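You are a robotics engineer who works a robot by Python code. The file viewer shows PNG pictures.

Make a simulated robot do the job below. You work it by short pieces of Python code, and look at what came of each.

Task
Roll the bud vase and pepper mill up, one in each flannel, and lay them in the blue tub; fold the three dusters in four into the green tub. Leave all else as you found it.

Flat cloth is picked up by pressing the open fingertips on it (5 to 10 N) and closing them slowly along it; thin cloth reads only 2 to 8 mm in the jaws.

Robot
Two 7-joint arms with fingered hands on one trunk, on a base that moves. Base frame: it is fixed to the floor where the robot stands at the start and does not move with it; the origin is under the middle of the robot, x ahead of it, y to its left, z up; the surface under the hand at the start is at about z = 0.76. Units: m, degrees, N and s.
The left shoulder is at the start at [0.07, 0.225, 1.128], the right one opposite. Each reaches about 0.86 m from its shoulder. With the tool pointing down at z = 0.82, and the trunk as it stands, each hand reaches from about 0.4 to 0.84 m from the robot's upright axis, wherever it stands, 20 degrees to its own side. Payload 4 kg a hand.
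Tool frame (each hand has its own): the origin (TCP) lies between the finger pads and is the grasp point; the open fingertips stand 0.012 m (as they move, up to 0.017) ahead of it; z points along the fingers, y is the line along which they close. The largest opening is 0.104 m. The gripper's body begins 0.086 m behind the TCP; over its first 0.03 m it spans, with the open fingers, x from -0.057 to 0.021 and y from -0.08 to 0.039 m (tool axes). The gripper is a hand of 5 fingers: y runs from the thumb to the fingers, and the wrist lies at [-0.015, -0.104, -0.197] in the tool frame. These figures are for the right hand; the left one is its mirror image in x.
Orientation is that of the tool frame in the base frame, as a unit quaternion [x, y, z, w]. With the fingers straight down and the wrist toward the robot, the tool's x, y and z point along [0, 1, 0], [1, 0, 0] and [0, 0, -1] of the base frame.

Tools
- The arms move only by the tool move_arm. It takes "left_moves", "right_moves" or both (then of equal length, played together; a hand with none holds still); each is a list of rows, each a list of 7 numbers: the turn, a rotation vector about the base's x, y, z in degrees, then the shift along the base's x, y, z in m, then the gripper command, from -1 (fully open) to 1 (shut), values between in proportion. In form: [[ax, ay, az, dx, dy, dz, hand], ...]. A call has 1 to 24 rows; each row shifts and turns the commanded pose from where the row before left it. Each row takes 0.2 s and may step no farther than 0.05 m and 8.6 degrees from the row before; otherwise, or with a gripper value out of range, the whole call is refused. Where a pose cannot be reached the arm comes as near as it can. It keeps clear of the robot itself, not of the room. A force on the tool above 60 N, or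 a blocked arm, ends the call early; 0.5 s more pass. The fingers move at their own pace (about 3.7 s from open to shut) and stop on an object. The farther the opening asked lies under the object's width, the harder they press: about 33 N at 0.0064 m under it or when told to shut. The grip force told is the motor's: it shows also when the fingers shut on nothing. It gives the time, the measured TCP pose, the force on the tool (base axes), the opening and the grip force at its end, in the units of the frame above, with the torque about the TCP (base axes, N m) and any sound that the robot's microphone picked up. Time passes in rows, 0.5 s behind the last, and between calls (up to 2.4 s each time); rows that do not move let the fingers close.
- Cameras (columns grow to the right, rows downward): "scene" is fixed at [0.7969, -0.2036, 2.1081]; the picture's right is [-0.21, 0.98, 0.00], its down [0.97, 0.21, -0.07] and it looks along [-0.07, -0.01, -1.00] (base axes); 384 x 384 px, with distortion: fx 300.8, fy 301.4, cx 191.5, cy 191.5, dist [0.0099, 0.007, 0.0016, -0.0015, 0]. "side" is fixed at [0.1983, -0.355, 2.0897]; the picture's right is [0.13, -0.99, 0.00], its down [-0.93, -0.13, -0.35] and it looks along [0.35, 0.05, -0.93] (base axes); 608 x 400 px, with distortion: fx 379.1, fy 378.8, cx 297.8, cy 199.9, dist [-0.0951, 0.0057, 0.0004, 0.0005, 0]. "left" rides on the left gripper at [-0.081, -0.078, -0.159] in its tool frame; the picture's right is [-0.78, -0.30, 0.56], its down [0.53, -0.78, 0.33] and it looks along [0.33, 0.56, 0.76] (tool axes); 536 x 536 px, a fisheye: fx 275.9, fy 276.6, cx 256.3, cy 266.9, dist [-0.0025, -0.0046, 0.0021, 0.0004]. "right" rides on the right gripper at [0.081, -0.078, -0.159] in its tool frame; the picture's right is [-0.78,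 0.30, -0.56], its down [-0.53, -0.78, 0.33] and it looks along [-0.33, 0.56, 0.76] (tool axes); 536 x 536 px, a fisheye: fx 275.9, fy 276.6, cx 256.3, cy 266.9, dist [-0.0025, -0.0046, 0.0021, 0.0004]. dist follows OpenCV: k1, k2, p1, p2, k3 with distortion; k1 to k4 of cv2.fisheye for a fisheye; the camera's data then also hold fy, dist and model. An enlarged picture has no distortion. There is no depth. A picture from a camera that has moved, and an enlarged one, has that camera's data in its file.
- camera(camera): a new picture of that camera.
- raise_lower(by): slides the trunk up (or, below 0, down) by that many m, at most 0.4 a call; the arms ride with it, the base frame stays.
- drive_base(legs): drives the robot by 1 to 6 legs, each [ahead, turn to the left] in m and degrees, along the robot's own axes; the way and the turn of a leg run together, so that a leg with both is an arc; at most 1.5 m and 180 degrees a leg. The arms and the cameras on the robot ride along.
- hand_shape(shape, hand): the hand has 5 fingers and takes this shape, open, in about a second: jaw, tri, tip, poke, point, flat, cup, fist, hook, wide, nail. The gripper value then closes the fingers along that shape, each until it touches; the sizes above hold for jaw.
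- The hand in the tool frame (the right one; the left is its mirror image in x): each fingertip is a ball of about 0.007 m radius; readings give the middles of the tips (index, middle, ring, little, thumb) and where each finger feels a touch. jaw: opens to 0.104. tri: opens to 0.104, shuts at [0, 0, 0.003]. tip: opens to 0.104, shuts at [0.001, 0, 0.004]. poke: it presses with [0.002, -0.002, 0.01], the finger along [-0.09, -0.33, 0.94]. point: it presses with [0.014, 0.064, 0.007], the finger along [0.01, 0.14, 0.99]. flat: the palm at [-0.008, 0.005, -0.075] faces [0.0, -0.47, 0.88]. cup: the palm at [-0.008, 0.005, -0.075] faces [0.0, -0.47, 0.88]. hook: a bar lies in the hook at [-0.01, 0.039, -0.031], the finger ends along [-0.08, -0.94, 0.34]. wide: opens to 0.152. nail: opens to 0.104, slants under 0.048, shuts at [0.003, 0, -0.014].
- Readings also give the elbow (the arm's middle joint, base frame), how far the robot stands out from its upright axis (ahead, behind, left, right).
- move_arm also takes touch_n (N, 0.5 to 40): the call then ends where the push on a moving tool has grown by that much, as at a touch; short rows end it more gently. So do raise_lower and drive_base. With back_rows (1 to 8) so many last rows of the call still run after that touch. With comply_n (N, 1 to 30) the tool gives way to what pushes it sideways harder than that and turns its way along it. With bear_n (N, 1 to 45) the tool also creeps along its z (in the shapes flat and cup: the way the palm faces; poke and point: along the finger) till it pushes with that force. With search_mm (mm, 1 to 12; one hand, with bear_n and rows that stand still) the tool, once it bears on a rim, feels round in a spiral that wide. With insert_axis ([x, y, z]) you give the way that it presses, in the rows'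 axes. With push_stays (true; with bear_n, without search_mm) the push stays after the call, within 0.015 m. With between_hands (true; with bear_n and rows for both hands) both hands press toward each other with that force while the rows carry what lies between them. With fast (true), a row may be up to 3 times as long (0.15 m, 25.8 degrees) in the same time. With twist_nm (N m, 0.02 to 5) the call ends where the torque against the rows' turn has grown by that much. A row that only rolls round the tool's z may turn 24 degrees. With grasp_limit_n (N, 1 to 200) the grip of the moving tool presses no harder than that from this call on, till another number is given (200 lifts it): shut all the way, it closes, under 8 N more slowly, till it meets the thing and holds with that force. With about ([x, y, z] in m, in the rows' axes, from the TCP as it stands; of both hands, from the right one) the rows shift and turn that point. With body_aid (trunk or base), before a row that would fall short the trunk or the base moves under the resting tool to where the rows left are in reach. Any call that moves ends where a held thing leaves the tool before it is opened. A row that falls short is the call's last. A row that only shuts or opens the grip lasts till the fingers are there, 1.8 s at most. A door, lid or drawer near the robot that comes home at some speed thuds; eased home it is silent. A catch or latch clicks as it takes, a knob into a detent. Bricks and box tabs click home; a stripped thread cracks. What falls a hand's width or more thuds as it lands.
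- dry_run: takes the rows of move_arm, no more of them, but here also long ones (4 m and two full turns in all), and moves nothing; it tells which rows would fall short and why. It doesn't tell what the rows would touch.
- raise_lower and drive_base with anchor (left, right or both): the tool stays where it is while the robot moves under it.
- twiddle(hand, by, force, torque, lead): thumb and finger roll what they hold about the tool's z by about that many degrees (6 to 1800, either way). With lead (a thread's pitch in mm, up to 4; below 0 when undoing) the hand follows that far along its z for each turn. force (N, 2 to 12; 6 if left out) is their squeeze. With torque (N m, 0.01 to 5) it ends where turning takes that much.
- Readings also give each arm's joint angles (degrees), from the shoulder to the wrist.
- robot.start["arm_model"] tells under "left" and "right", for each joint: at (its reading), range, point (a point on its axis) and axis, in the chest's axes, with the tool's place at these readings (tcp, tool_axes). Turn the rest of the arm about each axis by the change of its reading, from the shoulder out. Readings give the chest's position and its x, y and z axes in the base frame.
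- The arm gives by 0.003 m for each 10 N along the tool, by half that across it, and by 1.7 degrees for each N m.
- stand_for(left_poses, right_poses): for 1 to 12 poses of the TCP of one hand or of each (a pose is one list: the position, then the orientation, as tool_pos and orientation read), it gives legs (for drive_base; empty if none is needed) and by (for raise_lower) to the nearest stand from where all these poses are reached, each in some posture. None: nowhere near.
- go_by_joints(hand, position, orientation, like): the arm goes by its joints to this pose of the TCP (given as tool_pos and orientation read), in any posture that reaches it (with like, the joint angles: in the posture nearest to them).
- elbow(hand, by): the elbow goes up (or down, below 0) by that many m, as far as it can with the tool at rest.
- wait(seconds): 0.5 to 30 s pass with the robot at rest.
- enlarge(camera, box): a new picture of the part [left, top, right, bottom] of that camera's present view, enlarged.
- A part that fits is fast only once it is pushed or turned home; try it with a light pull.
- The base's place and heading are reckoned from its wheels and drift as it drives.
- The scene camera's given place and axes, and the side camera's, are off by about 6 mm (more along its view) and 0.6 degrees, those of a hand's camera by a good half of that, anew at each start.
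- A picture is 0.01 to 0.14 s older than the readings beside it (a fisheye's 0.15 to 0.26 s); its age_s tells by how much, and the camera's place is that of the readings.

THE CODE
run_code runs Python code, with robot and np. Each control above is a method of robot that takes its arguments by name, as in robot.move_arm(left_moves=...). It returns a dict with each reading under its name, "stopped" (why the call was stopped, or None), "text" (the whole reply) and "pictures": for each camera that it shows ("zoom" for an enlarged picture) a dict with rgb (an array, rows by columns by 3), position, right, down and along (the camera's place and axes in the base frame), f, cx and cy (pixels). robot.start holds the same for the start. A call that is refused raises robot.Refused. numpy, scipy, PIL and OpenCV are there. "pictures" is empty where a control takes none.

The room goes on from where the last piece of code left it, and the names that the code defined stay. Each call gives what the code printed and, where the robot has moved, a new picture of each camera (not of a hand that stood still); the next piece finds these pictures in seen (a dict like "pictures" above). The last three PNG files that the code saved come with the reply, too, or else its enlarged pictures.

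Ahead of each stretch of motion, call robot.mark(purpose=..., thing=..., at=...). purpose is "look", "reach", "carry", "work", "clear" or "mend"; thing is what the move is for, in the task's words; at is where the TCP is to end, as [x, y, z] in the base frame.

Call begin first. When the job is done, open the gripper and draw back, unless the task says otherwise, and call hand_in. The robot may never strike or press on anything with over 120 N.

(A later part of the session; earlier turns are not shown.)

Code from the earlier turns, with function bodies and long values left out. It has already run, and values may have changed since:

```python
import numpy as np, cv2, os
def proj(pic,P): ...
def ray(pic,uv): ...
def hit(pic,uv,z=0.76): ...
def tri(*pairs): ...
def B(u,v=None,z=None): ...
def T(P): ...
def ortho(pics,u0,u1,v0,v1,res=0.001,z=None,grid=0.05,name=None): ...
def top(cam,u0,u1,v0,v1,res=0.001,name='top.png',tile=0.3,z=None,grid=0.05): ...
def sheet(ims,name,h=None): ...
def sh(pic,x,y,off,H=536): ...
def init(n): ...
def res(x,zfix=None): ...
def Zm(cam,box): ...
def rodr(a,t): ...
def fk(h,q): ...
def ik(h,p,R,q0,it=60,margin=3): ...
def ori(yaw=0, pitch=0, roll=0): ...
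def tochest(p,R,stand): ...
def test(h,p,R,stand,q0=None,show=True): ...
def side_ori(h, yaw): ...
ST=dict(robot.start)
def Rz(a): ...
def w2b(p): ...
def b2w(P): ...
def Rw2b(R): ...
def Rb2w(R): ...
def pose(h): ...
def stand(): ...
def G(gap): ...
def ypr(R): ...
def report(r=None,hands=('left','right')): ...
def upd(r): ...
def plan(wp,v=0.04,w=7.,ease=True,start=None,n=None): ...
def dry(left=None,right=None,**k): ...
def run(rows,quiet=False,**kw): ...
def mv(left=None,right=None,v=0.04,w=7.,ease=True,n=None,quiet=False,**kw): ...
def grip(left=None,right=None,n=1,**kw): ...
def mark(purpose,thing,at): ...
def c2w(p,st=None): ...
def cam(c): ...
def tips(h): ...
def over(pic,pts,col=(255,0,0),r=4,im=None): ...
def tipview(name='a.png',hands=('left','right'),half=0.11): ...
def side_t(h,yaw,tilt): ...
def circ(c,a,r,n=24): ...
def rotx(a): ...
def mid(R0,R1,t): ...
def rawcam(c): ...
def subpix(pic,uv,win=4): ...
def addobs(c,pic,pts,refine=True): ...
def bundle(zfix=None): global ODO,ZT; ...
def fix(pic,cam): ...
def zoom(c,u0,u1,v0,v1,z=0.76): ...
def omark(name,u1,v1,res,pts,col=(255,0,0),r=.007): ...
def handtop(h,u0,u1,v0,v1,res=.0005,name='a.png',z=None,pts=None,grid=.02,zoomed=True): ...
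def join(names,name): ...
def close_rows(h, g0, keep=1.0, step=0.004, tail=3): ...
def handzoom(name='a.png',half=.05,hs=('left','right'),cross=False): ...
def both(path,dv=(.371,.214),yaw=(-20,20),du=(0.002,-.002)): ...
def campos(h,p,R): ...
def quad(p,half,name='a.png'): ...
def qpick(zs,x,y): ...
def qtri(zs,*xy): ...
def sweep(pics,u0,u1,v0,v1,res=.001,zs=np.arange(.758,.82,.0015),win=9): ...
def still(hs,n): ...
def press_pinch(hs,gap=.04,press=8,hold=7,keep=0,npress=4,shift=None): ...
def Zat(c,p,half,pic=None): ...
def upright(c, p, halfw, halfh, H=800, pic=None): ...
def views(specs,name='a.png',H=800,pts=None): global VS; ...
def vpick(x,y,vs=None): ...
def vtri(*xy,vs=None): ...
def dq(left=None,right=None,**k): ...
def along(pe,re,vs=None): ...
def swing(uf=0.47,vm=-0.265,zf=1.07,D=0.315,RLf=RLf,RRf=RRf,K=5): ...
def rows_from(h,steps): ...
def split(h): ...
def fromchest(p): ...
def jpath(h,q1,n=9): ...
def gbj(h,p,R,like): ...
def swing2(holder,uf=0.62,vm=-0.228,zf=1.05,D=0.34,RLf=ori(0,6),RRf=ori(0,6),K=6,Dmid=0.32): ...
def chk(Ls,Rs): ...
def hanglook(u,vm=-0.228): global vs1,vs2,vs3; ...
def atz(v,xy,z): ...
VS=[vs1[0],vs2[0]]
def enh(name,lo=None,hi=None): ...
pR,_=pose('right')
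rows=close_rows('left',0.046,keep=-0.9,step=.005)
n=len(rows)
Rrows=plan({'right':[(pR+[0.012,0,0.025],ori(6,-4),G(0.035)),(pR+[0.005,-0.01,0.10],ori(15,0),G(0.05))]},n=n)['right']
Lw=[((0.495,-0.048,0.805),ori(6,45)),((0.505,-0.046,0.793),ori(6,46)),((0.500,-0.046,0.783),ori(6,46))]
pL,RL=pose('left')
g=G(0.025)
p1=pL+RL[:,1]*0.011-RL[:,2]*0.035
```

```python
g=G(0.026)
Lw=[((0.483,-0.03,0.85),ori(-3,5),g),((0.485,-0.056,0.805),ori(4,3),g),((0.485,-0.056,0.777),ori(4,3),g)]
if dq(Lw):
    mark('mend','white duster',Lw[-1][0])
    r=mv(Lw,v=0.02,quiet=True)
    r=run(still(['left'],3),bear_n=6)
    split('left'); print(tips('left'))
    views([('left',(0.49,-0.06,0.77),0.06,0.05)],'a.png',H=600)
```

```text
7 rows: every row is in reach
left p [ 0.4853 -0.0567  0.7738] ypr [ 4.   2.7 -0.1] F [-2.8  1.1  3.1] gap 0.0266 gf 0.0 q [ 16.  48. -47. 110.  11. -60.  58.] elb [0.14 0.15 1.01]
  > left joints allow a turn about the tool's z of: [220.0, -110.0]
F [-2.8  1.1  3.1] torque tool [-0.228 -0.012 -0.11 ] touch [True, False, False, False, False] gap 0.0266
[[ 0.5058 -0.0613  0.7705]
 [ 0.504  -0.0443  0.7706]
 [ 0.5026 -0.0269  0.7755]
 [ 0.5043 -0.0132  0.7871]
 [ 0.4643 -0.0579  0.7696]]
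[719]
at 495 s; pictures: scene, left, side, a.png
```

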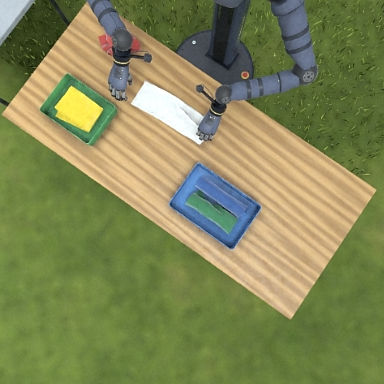

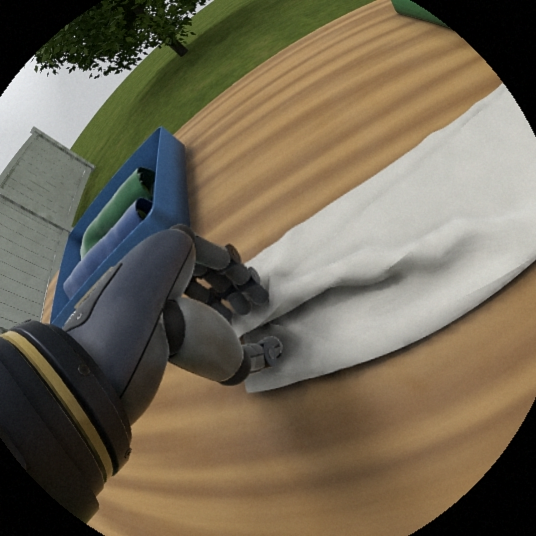

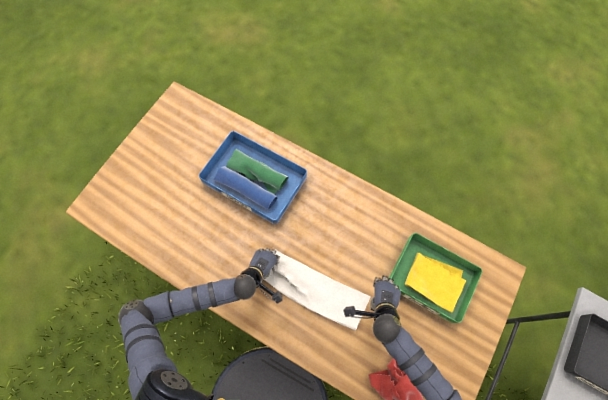

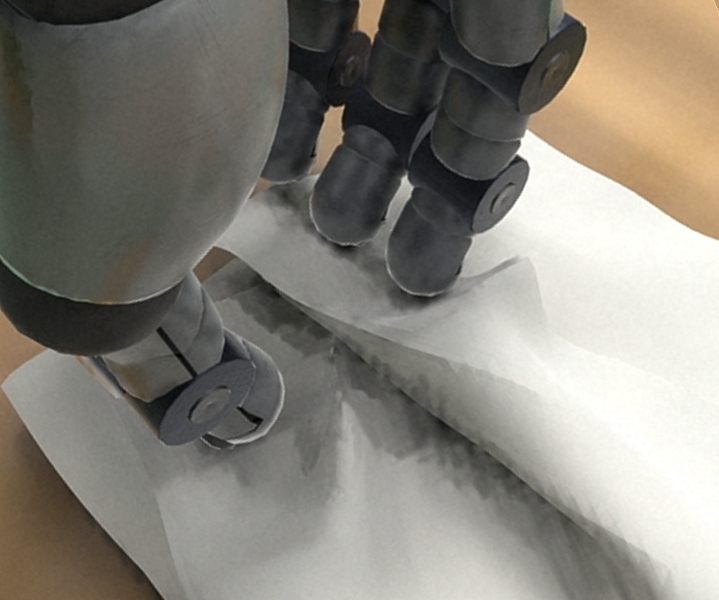

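```python
pL,_=pose('left'); N=9; Lw=[]
for k in range(1,N+1):
    dg=0.036*k/N
    Lw.append((pL+np.array([np.cos(np.radians(4)),np.sin(np.radians(4)),0])*dg/2,ori(4,3.0-1.6*k/N),G(0.026+dg)))
r=mv(Lw,n=N,ease=False,bear_n=7)
split('left'); print(tips('left'))
views([('left',(0.495,-0.07,0.77),0.075,0.06),('scene',(0.495,-0.12,0.77),0.11,0.08)],'a.png',H=600)
```

```text
left p [ 0.504  -0.0563  0.7729] ypr [ 3.8  1.3 -0.2] F [-4.3  0.6  5.5] gap 0.0645 gf 10.3 q [ 20.  46. -47. 106.  15. -60.  55.] elb [0.16 0.15 1.01]
  > left joints allow a turn about the tool's z of: [210.0, -110.0]
F [-4.3  0.6  5.5] torque tool [-0.338 -0.207 -0.223] touch [True, False, False, False, False] gap 0.0645
[[ 0.5411 -0.06    0.7699]
 [ 0.5413 -0.0429  0.7691]
 [ 0.5383 -0.026   0.7733]
 [ 0.5386 -0.0122  0.7859]
 [ 0.46   -0.0595  0.7688]]
[750, 825]
at 498 s; pictures: scene, left, side, a.png
```

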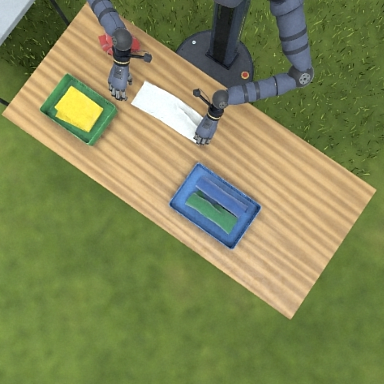

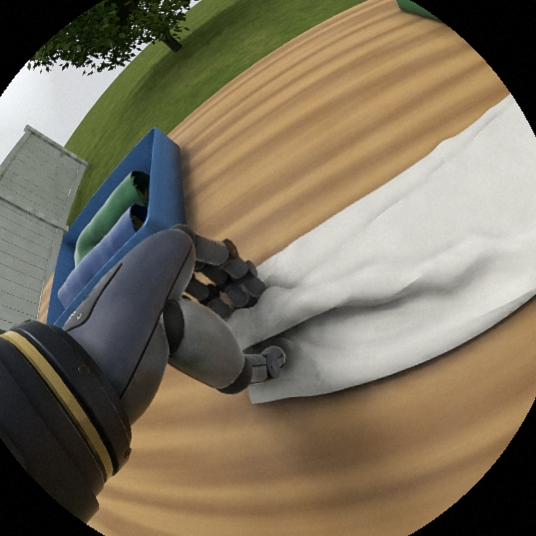

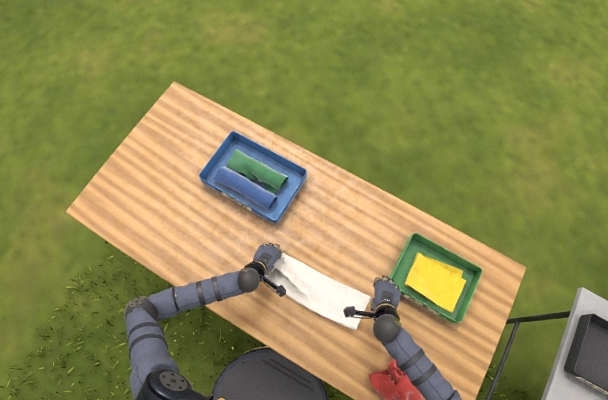

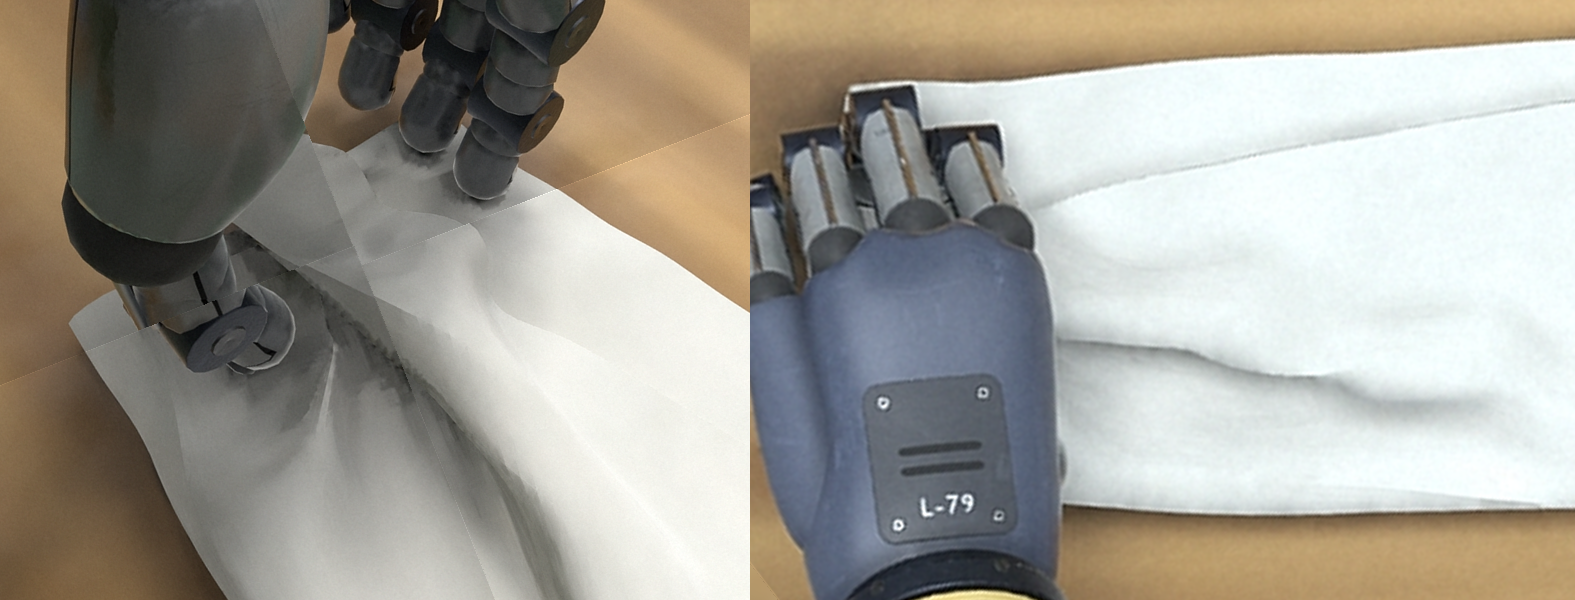

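```python
pL,_=pose('left')
g=G(0.06)
Lw=[(pL+[0,0,0.04],None,G(0.066)),((0.49,0.04,0.90),ori(-10,8),G(0.05)),((0.47,0.10,0.93),ori(-20,12),G(0.035))]
Rw=[((0.555,-0.385,0.89),ori(28,0,-3),g),((0.52,-0.29,0.87),ori(65,1,-14),g),((0.492,-0.227,0.825),ori(88,1.8,-20),g)]
if dq(Lw,Rw):
    mark('reach','white duster',(0.494,-0.2245,0.774))
    r=mv(Lw,Rw,v=0.03,w=7)
    print(tips('right'))
    top('side',0.38,0.62,-0.46,0.0,res=0.0005,name='a.png')
    top('scene',0.38,0.62,-0.46,0.0,res=0.0005,name='b.png')
```

```text
13 rows: every row is in reach
left p [0.4699 0.1004 0.9272] ypr [-19.9  12.4   0.1] F [-2.3  0.6 -1.1] gap 0.0343 gf 0.0 q [ 14.  93. -41. 113.  76. -15.   6.] elb [0.07 0.25 1.23]
right p [ 0.4921 -0.227   0.8248] ypr [ 87.8   1.9 -20.1] F [ 1.  -0.  -0.7] gap 0.0579 gf 0.1 q [  68.   21. -102.   96.   44.  -34.    2.] elb [ 0.38 -0.63  1.11]
  > left joints allow a turn about the tool's z of: [0.0, 0.0]
  > right joints allow a turn about the tool's z of: [110.0, -150.0]
[[ 0.4889 -0.189   0.8205]
 [ 0.5049 -0.1909  0.8266]
 [ 0.519  -0.1917  0.8357]
 [ 0.5284 -0.1901  0.8521]
 [ 0.4916 -0.264   0.821 ]]
at 501 s; pictures: scene, right, left, side, a.png, b.png
```

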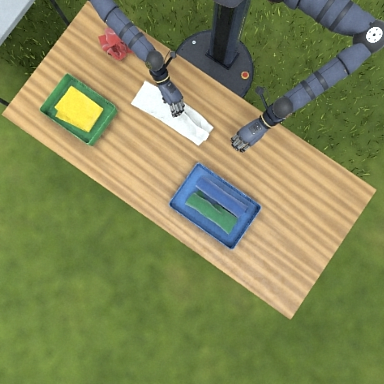

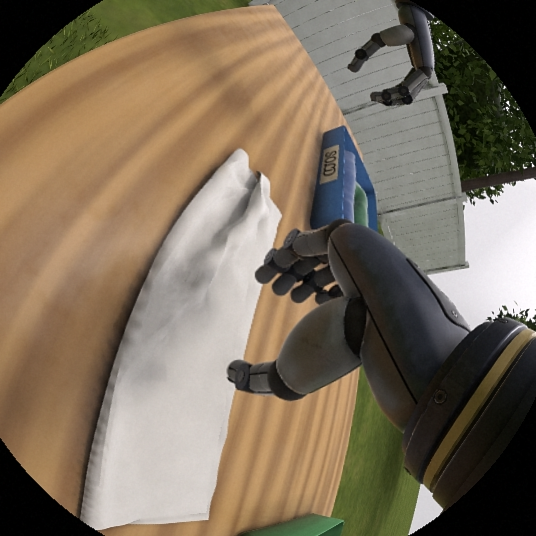

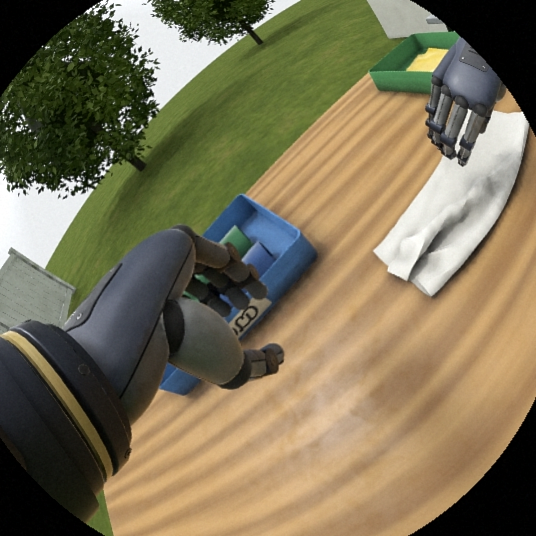

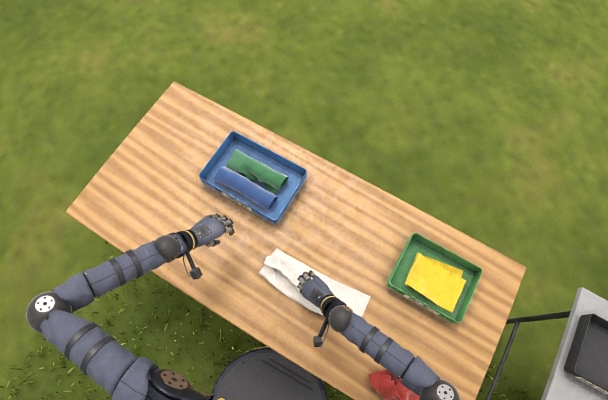

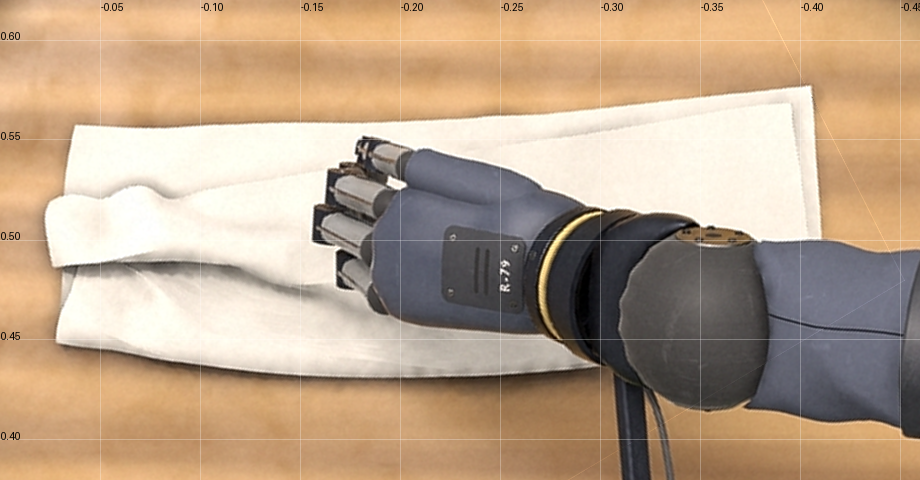

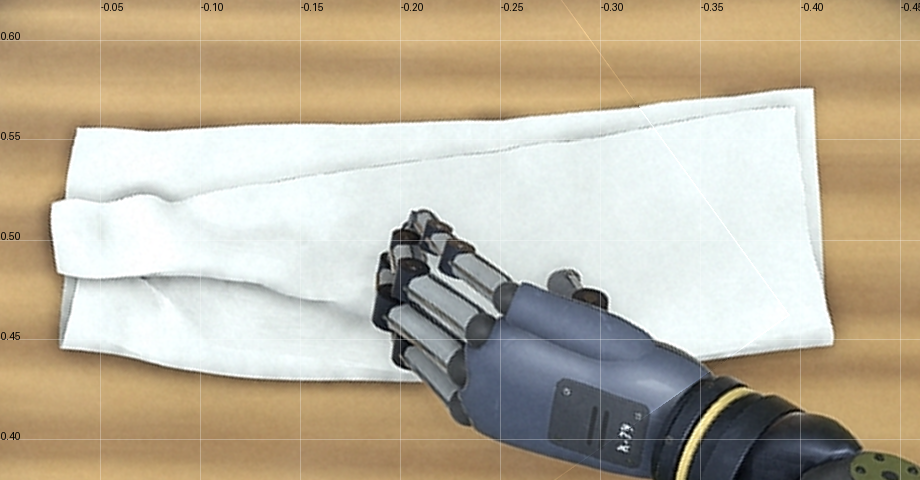

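```python
r=mv(right=[((0.4925,-0.225,0.795),ori(87.3,2.0,-20)),((0.4925,-0.225,0.778),ori(87.3,2.0,-20))],v=0.014,quiet=True)
r=run(still(['right'],3),bear_n=9)
split('right'); print(ST['right_fingertips']); print(tips('right'))
```

```text
right p [ 0.4948 -0.2237  0.773 ] ypr [ 87.7   1.8 -20.1] F [-1.   0.3  7.9] gap 0.0583 gf 0.1 q [  63.   19. -103.   88.   41.  -29.    0.] elb [ 0.37 -0.61  1.08]
  > right_touch: [[0.0104, 0.0404, 0.012], -, -, -, [0.0013, -0.0438, 0.0109]]
  > right joints allow a turn about the tool's z of: [100.0, -10.0]
F [-1.   0.3  7.9] torque tool [ 0.471  0.126 -0.2  ] touch [True, False, False, False, True] gap 0.0583
[[0.0063, 0.0377, 0.0036], [-0.0108, 0.0366, 0.0034], [-0.0272, 0.0367, -0.0003], [-0.0416, 0.0392, -0.0124], [-0.0007, -0.0381, 0.0029]]
[[ 0.4917 -0.1857  0.7686]
 [ 0.5076 -0.1876  0.7747]
 [ 0.5217 -0.1883  0.7838]
 [ 0.5311 -0.1867  0.8002]
 [ 0.495  -0.2617  0.7693]]
at 503 s; pictures: scene, right, side
```

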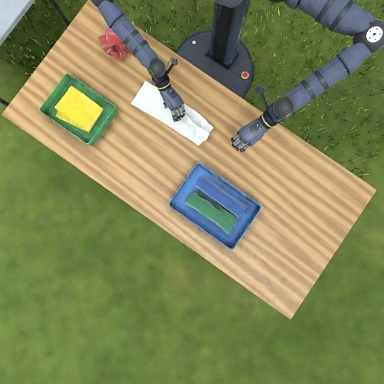

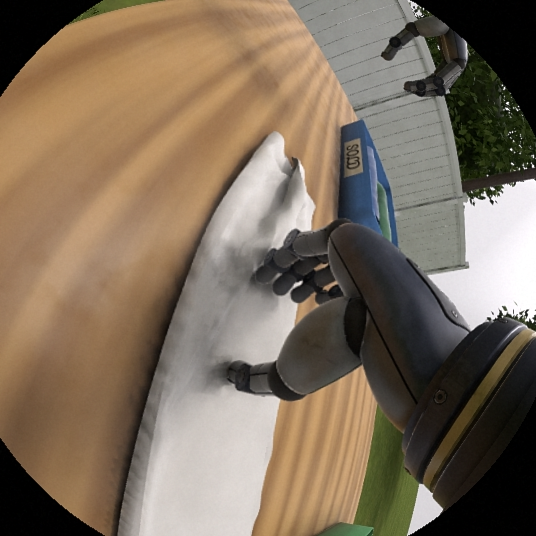

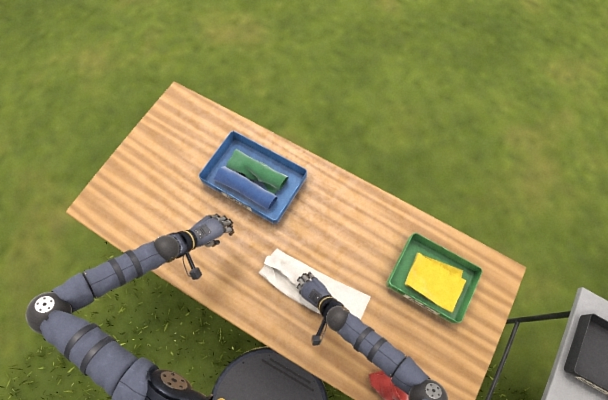

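```python
mark('work','white duster',pose('right')[0])
rows=close_rows('right',0.058,keep=0,step=.004)
Rd=plan({'right':[(None,ori(87.5,3.3,-20))]},n=6,ease=False)['right']
rows[2:8,:3]+=Rd[:,:3]
r=run({'right':rows},bear_n=8,grasp_limit_n=12)
split('right'); print(ST['right_fingertips'])
top('scene',0.38,0.62,-0.46,0.0,res=0.0005,name='b.png')
views([('right',(0.49,-0.225,0.775),0.08,0.05),('left',(0.50,-0.2,0.775),0.09,0.06)],'a.png',H=500)
```

```text
right p [ 0.496  -0.2215  0.7726] ypr [ 87.4   3.9 -19.8] F [0.1 3.6 9.5] gap 0.0147 gf 12.2 q [  62.   19. -102.   88.   41.  -27.    0.] elb [ 0.36 -0.61  1.07]
  > right_touch: [[0.0085, 0.0145, 0.0112], -, -, -, -]
  > right joints allow a turn about the tool's z of: [100.0, -10.0]
F [0.1 3.6 9.5] torque tool [ 0.053  0.14  -0.137] touch [True, False, False, False, False] gap 0.0147
[[0.0049, 0.0134, 0.0028], [-0.0114, 0.0129, 0.0032], [-0.028, 0.0093, 0.0004], [-0.0423, 0.0121, -0.0126], [0.0012, -0.0029, -0.0004]]
[799, 750]
at 508 s; pictures: scene, right, side, b.png, a.png
```

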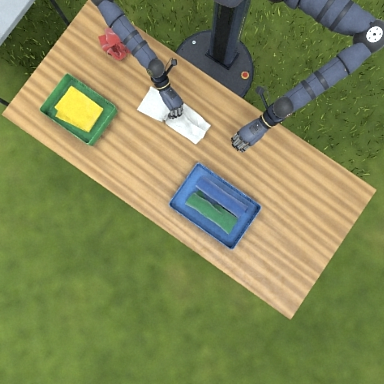

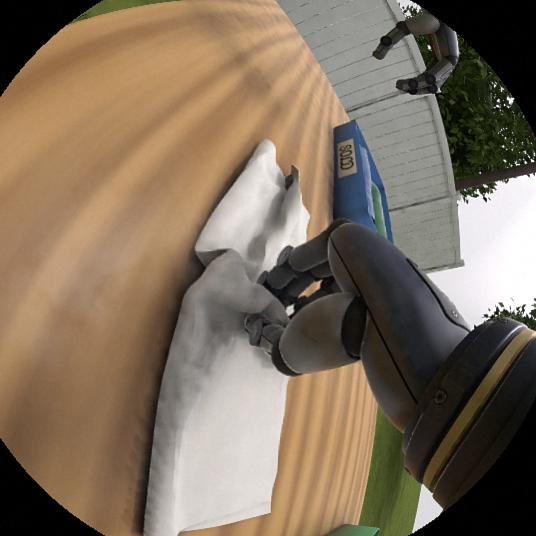

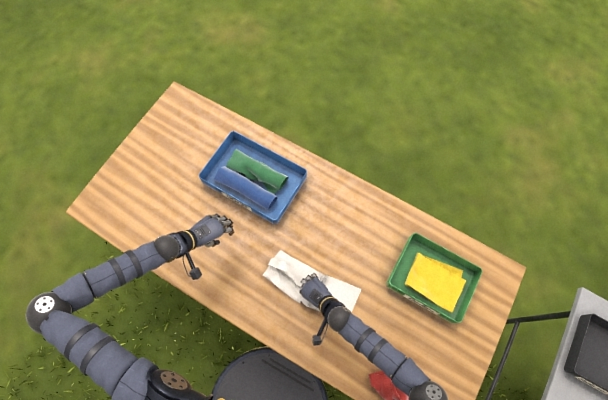

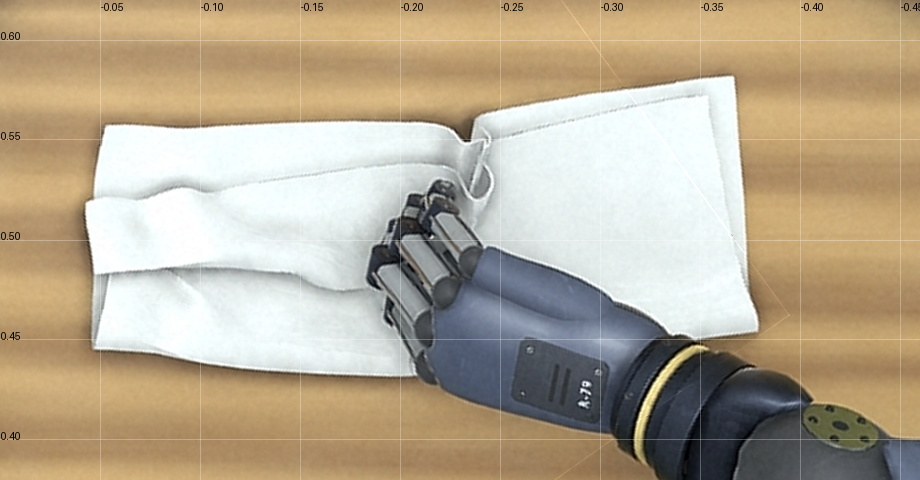

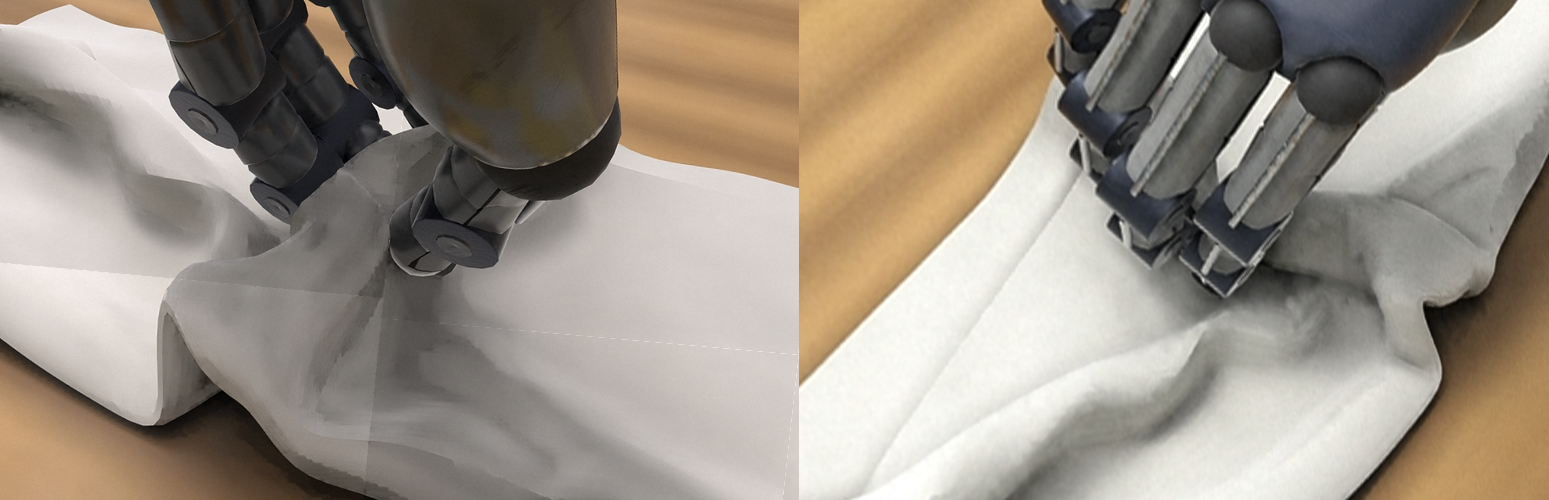

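```python
p,R=pose('right')
mark('carry','white duster',(0.735,-0.507,0.80))
r=mv(right=[(p+[0,0,0.004],None)],n=3,quiet=True)
print(ST['right_finger_gap'],ST['right_gripper_force'],ST['right_fingertips'])
W=[(p+[0,0,0.03],None),(p+[0.005,-0.003,0.12],ori(88,0,-19)),((0.52,-0.235,0.98),ori(88,-3,-18))]
if dq(right=W):
    r=mv(right=W,v=0.016)
    views([('right',(0.52,-0.23,0.89),0.12,0.13),('left',(0.52,-0.23,0.89),0.12,0.13),('scene',(0.52,-0.23,0.88),0.11,0.12)],'a.png',H=600)
```

```text
0.0141 12.5 [[0.0053, 0.0126, 0.0033], [-0.0109, 0.0122, 0.0033], [-0.0282, 0.0096, -0.0007], [-0.0423, 0.0121, -0.0126], [0.0012, -0.0029, -0.0004]]
7 rows: every row is in reach
right p [ 0.5201 -0.2361  0.9784] ypr [ 87.8  -2.7 -18.1] F [ 0.6  0.8 -2. ] gap 0.0081 gf 5.7 q [ 87.  22. -96. 101.  73. -48.  -8.] elb [ 0.4  -0.63  1.21]
  > right joints allow a turn about the tool's z of: [170.0, -160.0]
[553, 553, 550]
at 513 s; pictures: scene, right, side, a.png
```

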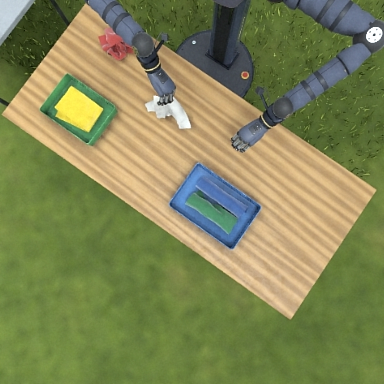

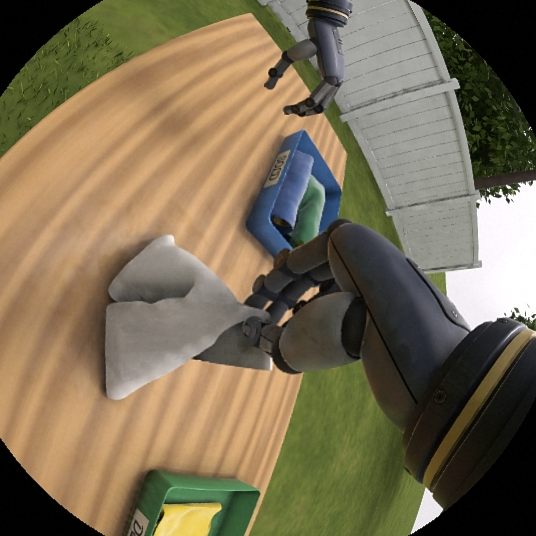

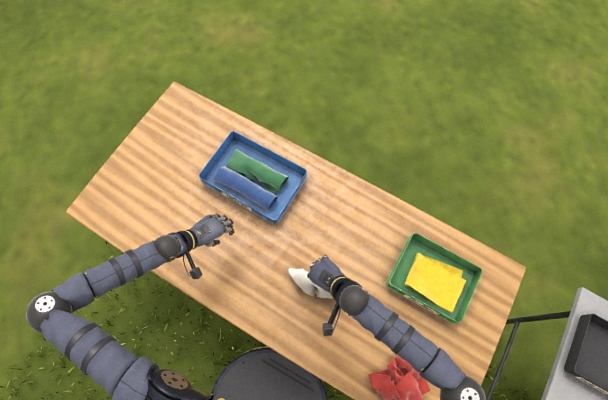

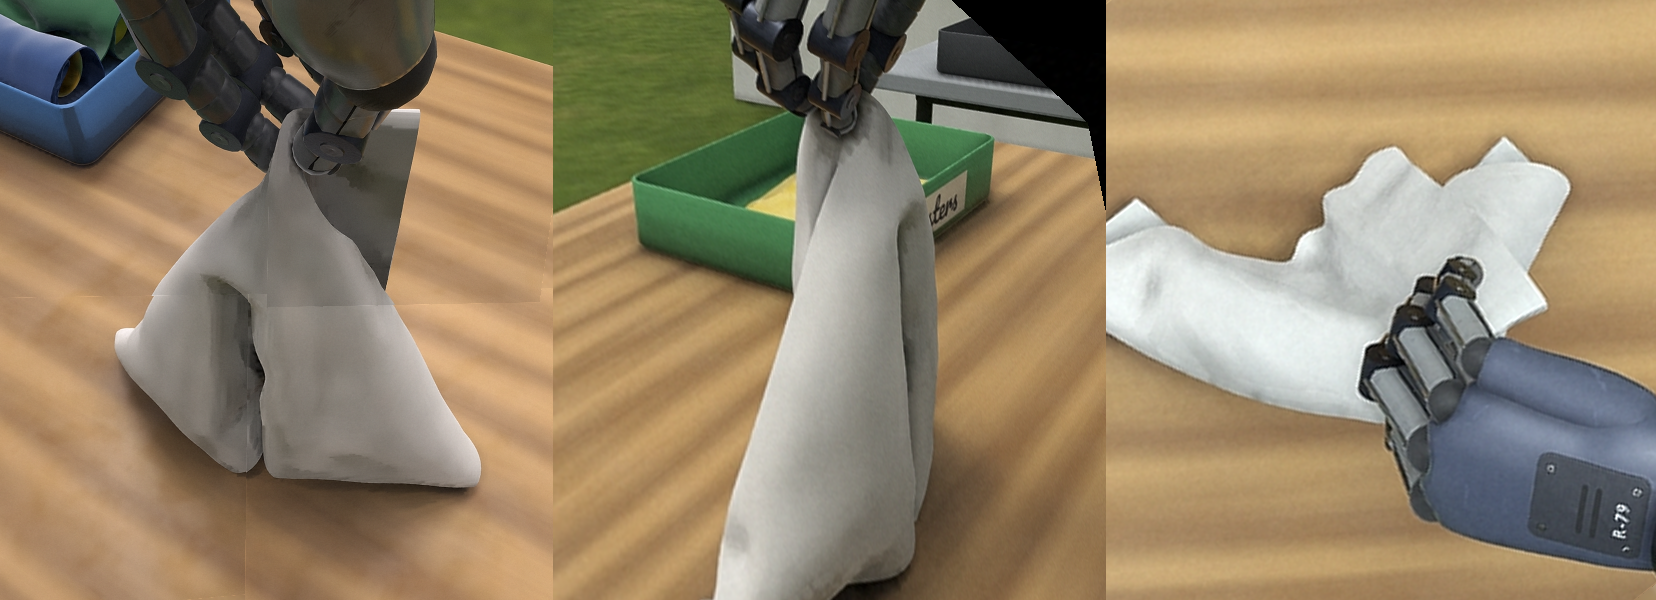

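```python
views([('right',(0.51,-0.22,0.85),0.16,0.16),('left',(0.51,-0.22,0.86),0.12,0.16)],'a.png',H=800)
top('scene',0.38,0.64,-0.42,-0.02,res=0.0005,name='b.png')
top('side',0.38,0.64,-0.42,-0.02,res=0.0005,name='c.png')
print(ST['right_fingertips'])
```

```text
[800, 600]
[[0.0053, 0.0099, 0.0033], [-0.0108, 0.0102, 0.0026], [-0.0281, 0.0066, -0.0004], [-0.0422, 0.0082, -0.0126], [0.0004, -0.005, 0.0006]]
at 513 s; pictures: a.png, b.png, c.png
```

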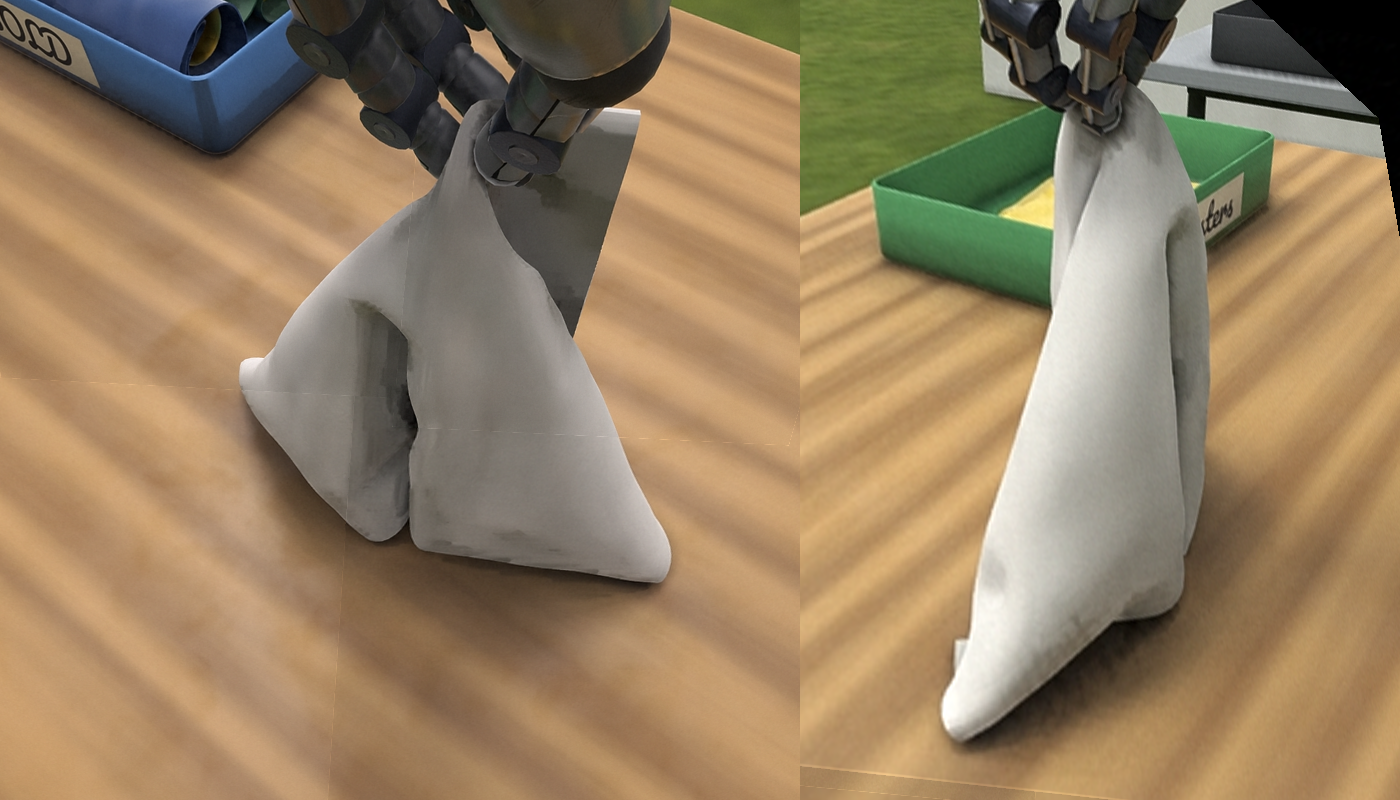

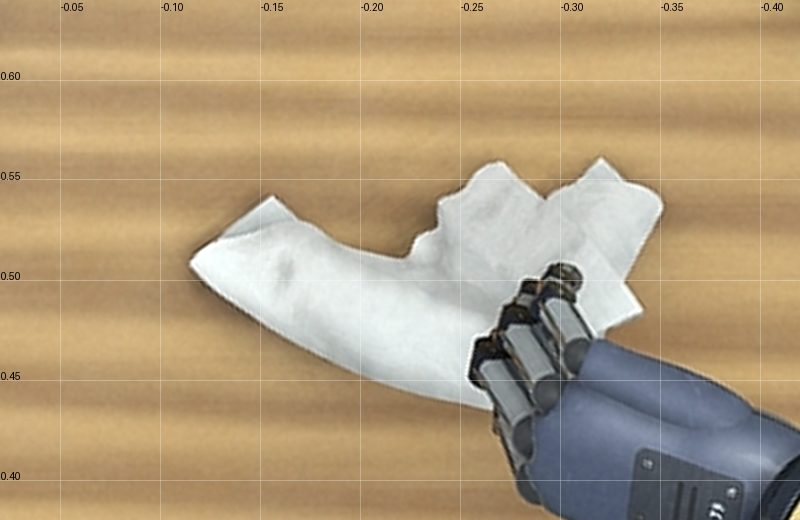

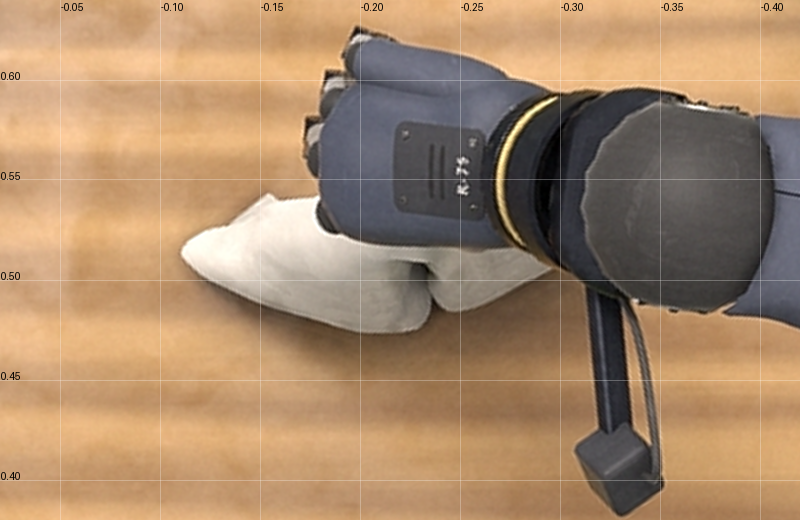

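```python
W=[((0.52,-0.24,1.06),ori(95,5,-12)),((0.52,-0.25,1.15),ori(105,15,-5))]
Lw=[((0.49,0.09,0.95),mid(ori(-20,12),side_t('left',-90,15),0.5),G(0.032)),((0.52,0.02,0.97),side_t('left',-90,15),G(0.032))]
q=ST['left_joint angles']
for l in Lw: q,_,_=test('left',l[0],l[1],stand(),q)
for ph in (-110,-125): q,_,_=test('left',(0.56,-0.22,0.96),side_t('left',ph,12),stand(),q)
if dq(Lw,W):
    mark('mend','white duster',W[-1][0])
    r=mv(Lw,W,v=0.018,w=7)
```

```text
left [0.49 0.09 0.95] err 0.000 mar 47 [ -3.  67.  -0.  92. 117. -50. -18.] elbow [0.08 0.53 1.1 ] wrist [0.39 0.54 1.08]
left [0.52 0.02 0.97] err 0.000 mar 45 [  8.  37.  11.  83. 108. -70.   5.] elbow [0.13 0.43 0.97] wrist [0.43 0.51 1.01]
left [ 0.56 -0.22  0.96] err 0.000 mar 43 [ 26.  20. -14.  77. 100. -68.   7.] elbow [0.22 0.33 0.96] wrist [0.53 0.29 0.99]
left [ 0.56 -0.22  0.96] err 0.000 mar 33 [ 38.  19. -21.  59. 107. -82.  -4.] elbow [0.28 0.32 0.99] wrist [0.59 0.29 0.99]
13 rows: every row is in reach
left p [0.5196 0.0197 0.9702] ypr [ -0.1  -0.4 -75.3] F [-4.2  0.9 -0.4] gap 0.0323 gf 0.0 q [ 12.  62. -23.  83. 148. -49. -13.] elb [0.11 0.21 1.08]
right p [ 0.5202 -0.2496  1.1495] ypr [105.1  14.6  -4.7] F [-0.5  0.6 -2.1] gap 0.0081 gf 5.4 q [ 89.  25. -74.  84. 121. -66. -48.] elb [ 0.39 -0.65  1.23]
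  > left joints allow a turn about the tool's z of: [80.0, -140.0]
  > right joints allow a turn about the tool's z of: [230.0, -120.0]
at 516 s; pictures: scene, right, left, side
```

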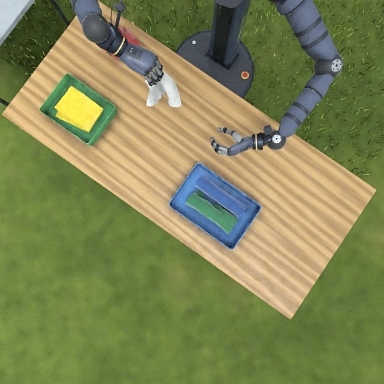

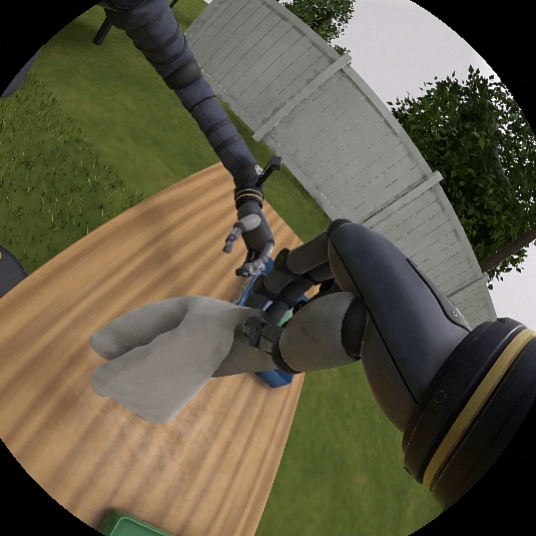

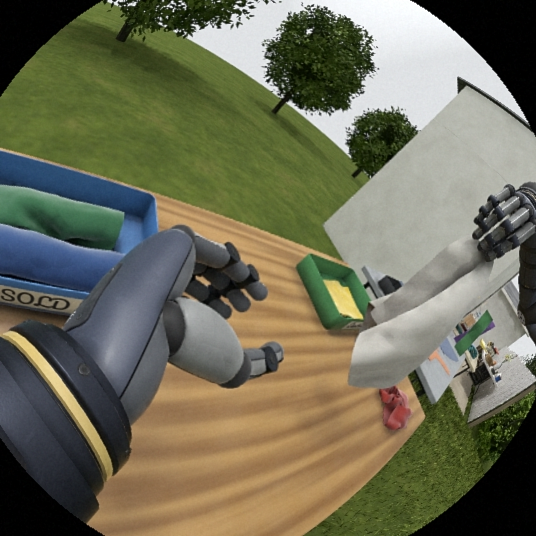

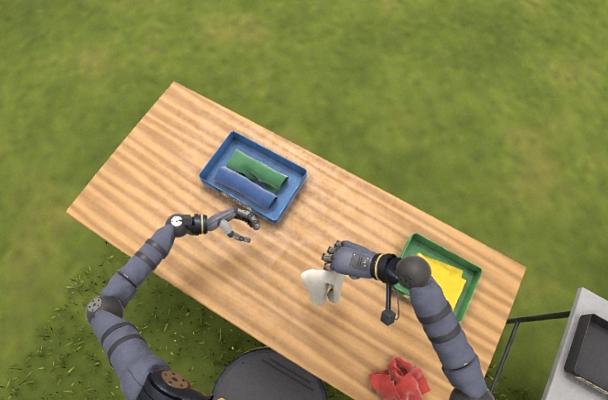

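```python
views([('left',(0.53,-0.24,1.0),0.13,0.17),('right',(0.53,-0.24,1.0),0.13,0.15)],'a.png',H=850); va=VS
views([('side',(0.53,-0.24,0.95),0.11,0.11),('scene',(0.53,-0.24,0.95),0.13,0.11)],'b.png',H=700); vb=VS
```

```text
[649, 736]
[700, 827]
at 517 s; pictures: a.png, b.png
```

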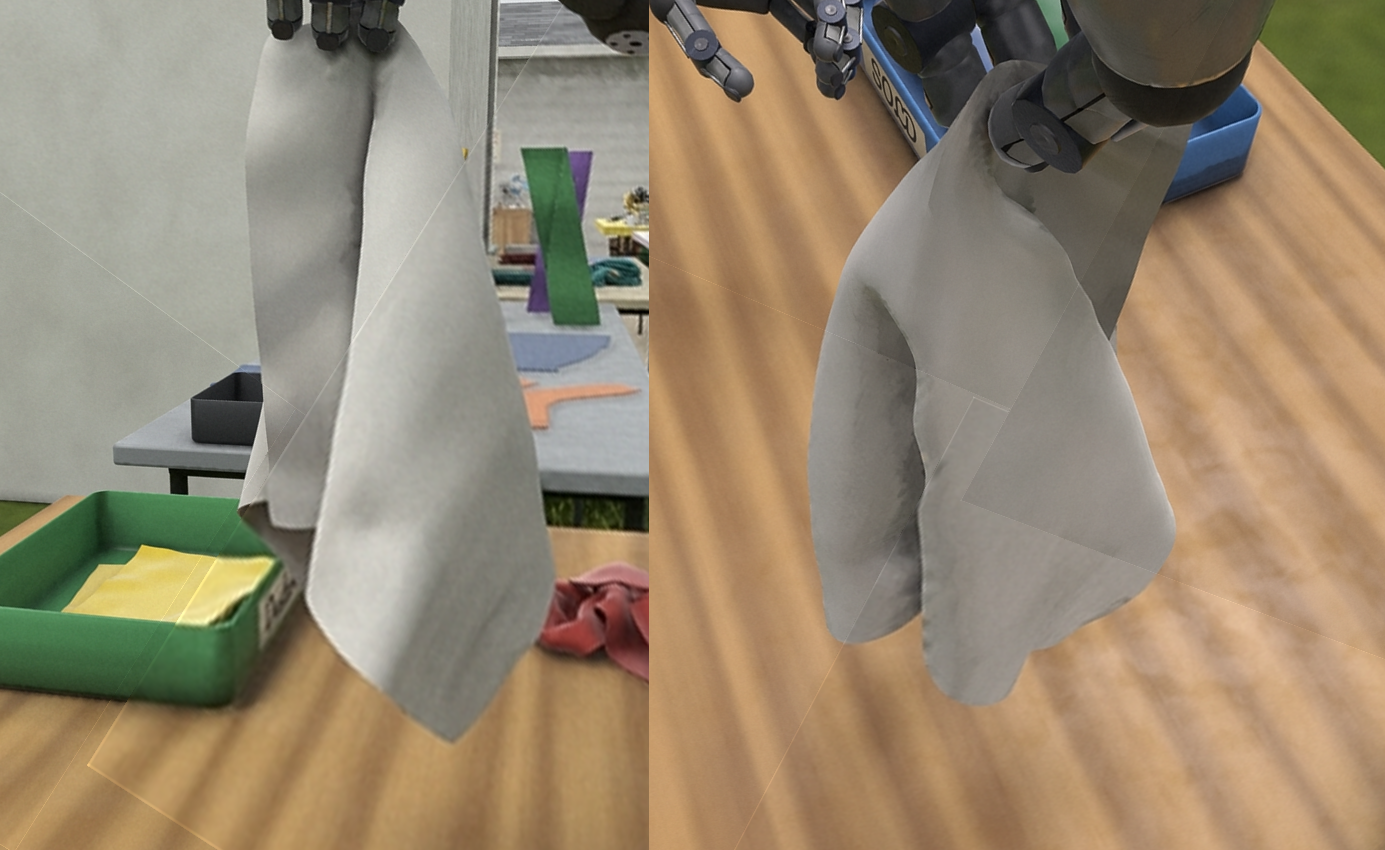

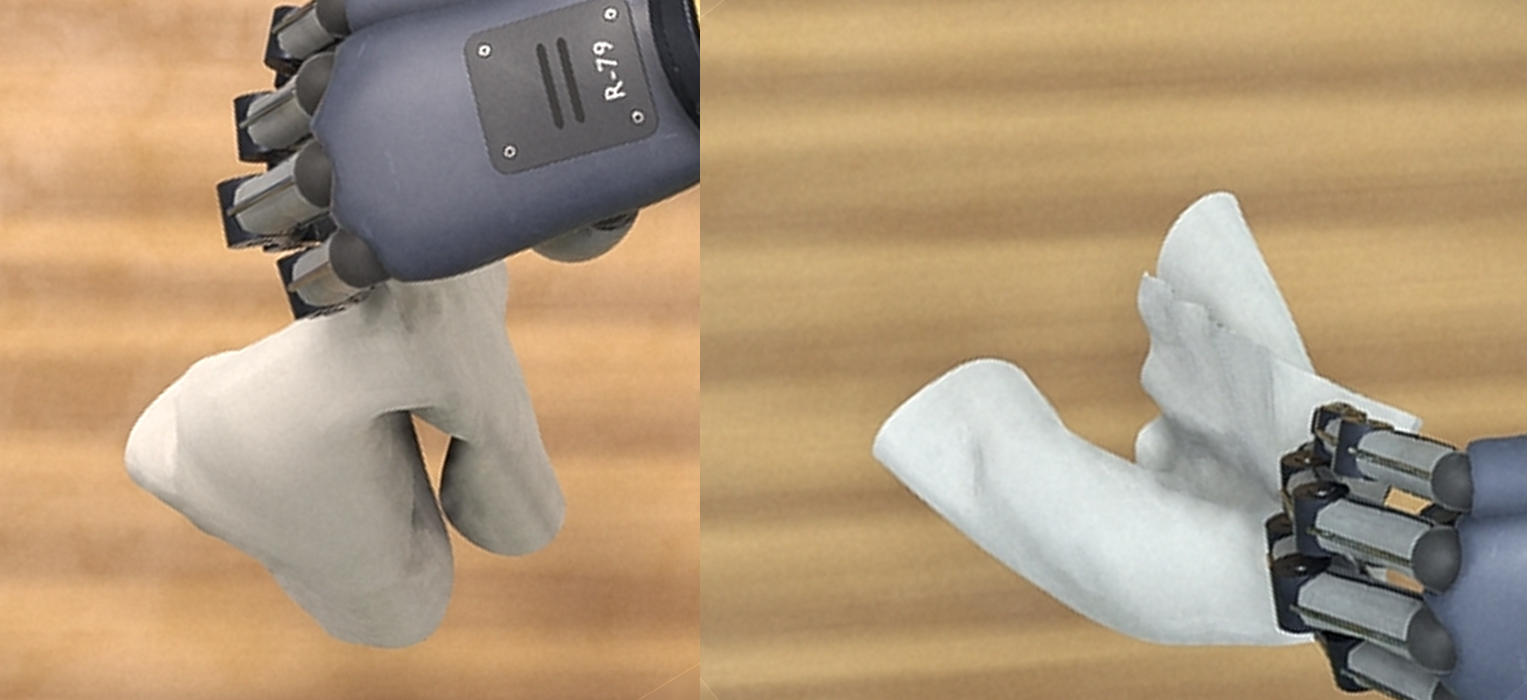

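```python
VS=va+vb; o=649+736
print('C3?'); vtri((268,503),(o+1145,274)); vtri((275,527),(o+1140,300))
print('C1?'); vtri((240,510),(o+1222,193))
print('low'); vtri((450,743),(o+875,445),(o+125,455))
q=ST['right_joint angles']
for y_,pt,u in [(130,10,0.50),(150,5,0.49),(170,0,0.48)]:
    q,_,_=test('right',(u,-0.25,1.15),ori(y_,pt),stand(),q)
W=[((0.50,-0.25,1.15),ori(135,10)),((0.48,-0.25,1.15),ori(165,3))]
dq(right=W)
```

```text
C3?
[ 0.5561 -0.2466  0.9632] [0.0005 0.0005]
[ 0.5494 -0.246   0.9547] [0.0031 0.0031]
C1?
[ 0.5776 -0.2762  0.9495] [0.0004 0.0004]
low
[ 0.4887 -0.1703  0.9077] [0.019  0.0056 0.0147]
right [ 0.5  -0.25  1.15] err 0.000 mar 21 [ 87.  12. -65.  67. 123. -94. -65.] elbow [ 0.4  -0.27  1.22] wrist [ 0.59 -0.06  1.33]
right [ 0.49 -0.25  1.15] err 0.000 mar 10 [  94.    5.  -74.   58.  129. -105.  -83.] elbow [ 0.4  -0.23  1.26] wrist [ 0.6  -0.01  1.34]
right [ 0.48 -0.25  1.15] err 0.000 mar 3 [ 100.   -0.  -84.   55.  132. -112. -101.] elbow [ 0.39 -0.2   1.29] wrist [0.58 0.04 1.35]
11 rows: every row is in reach
at 517 s; pictures: scene, side
```

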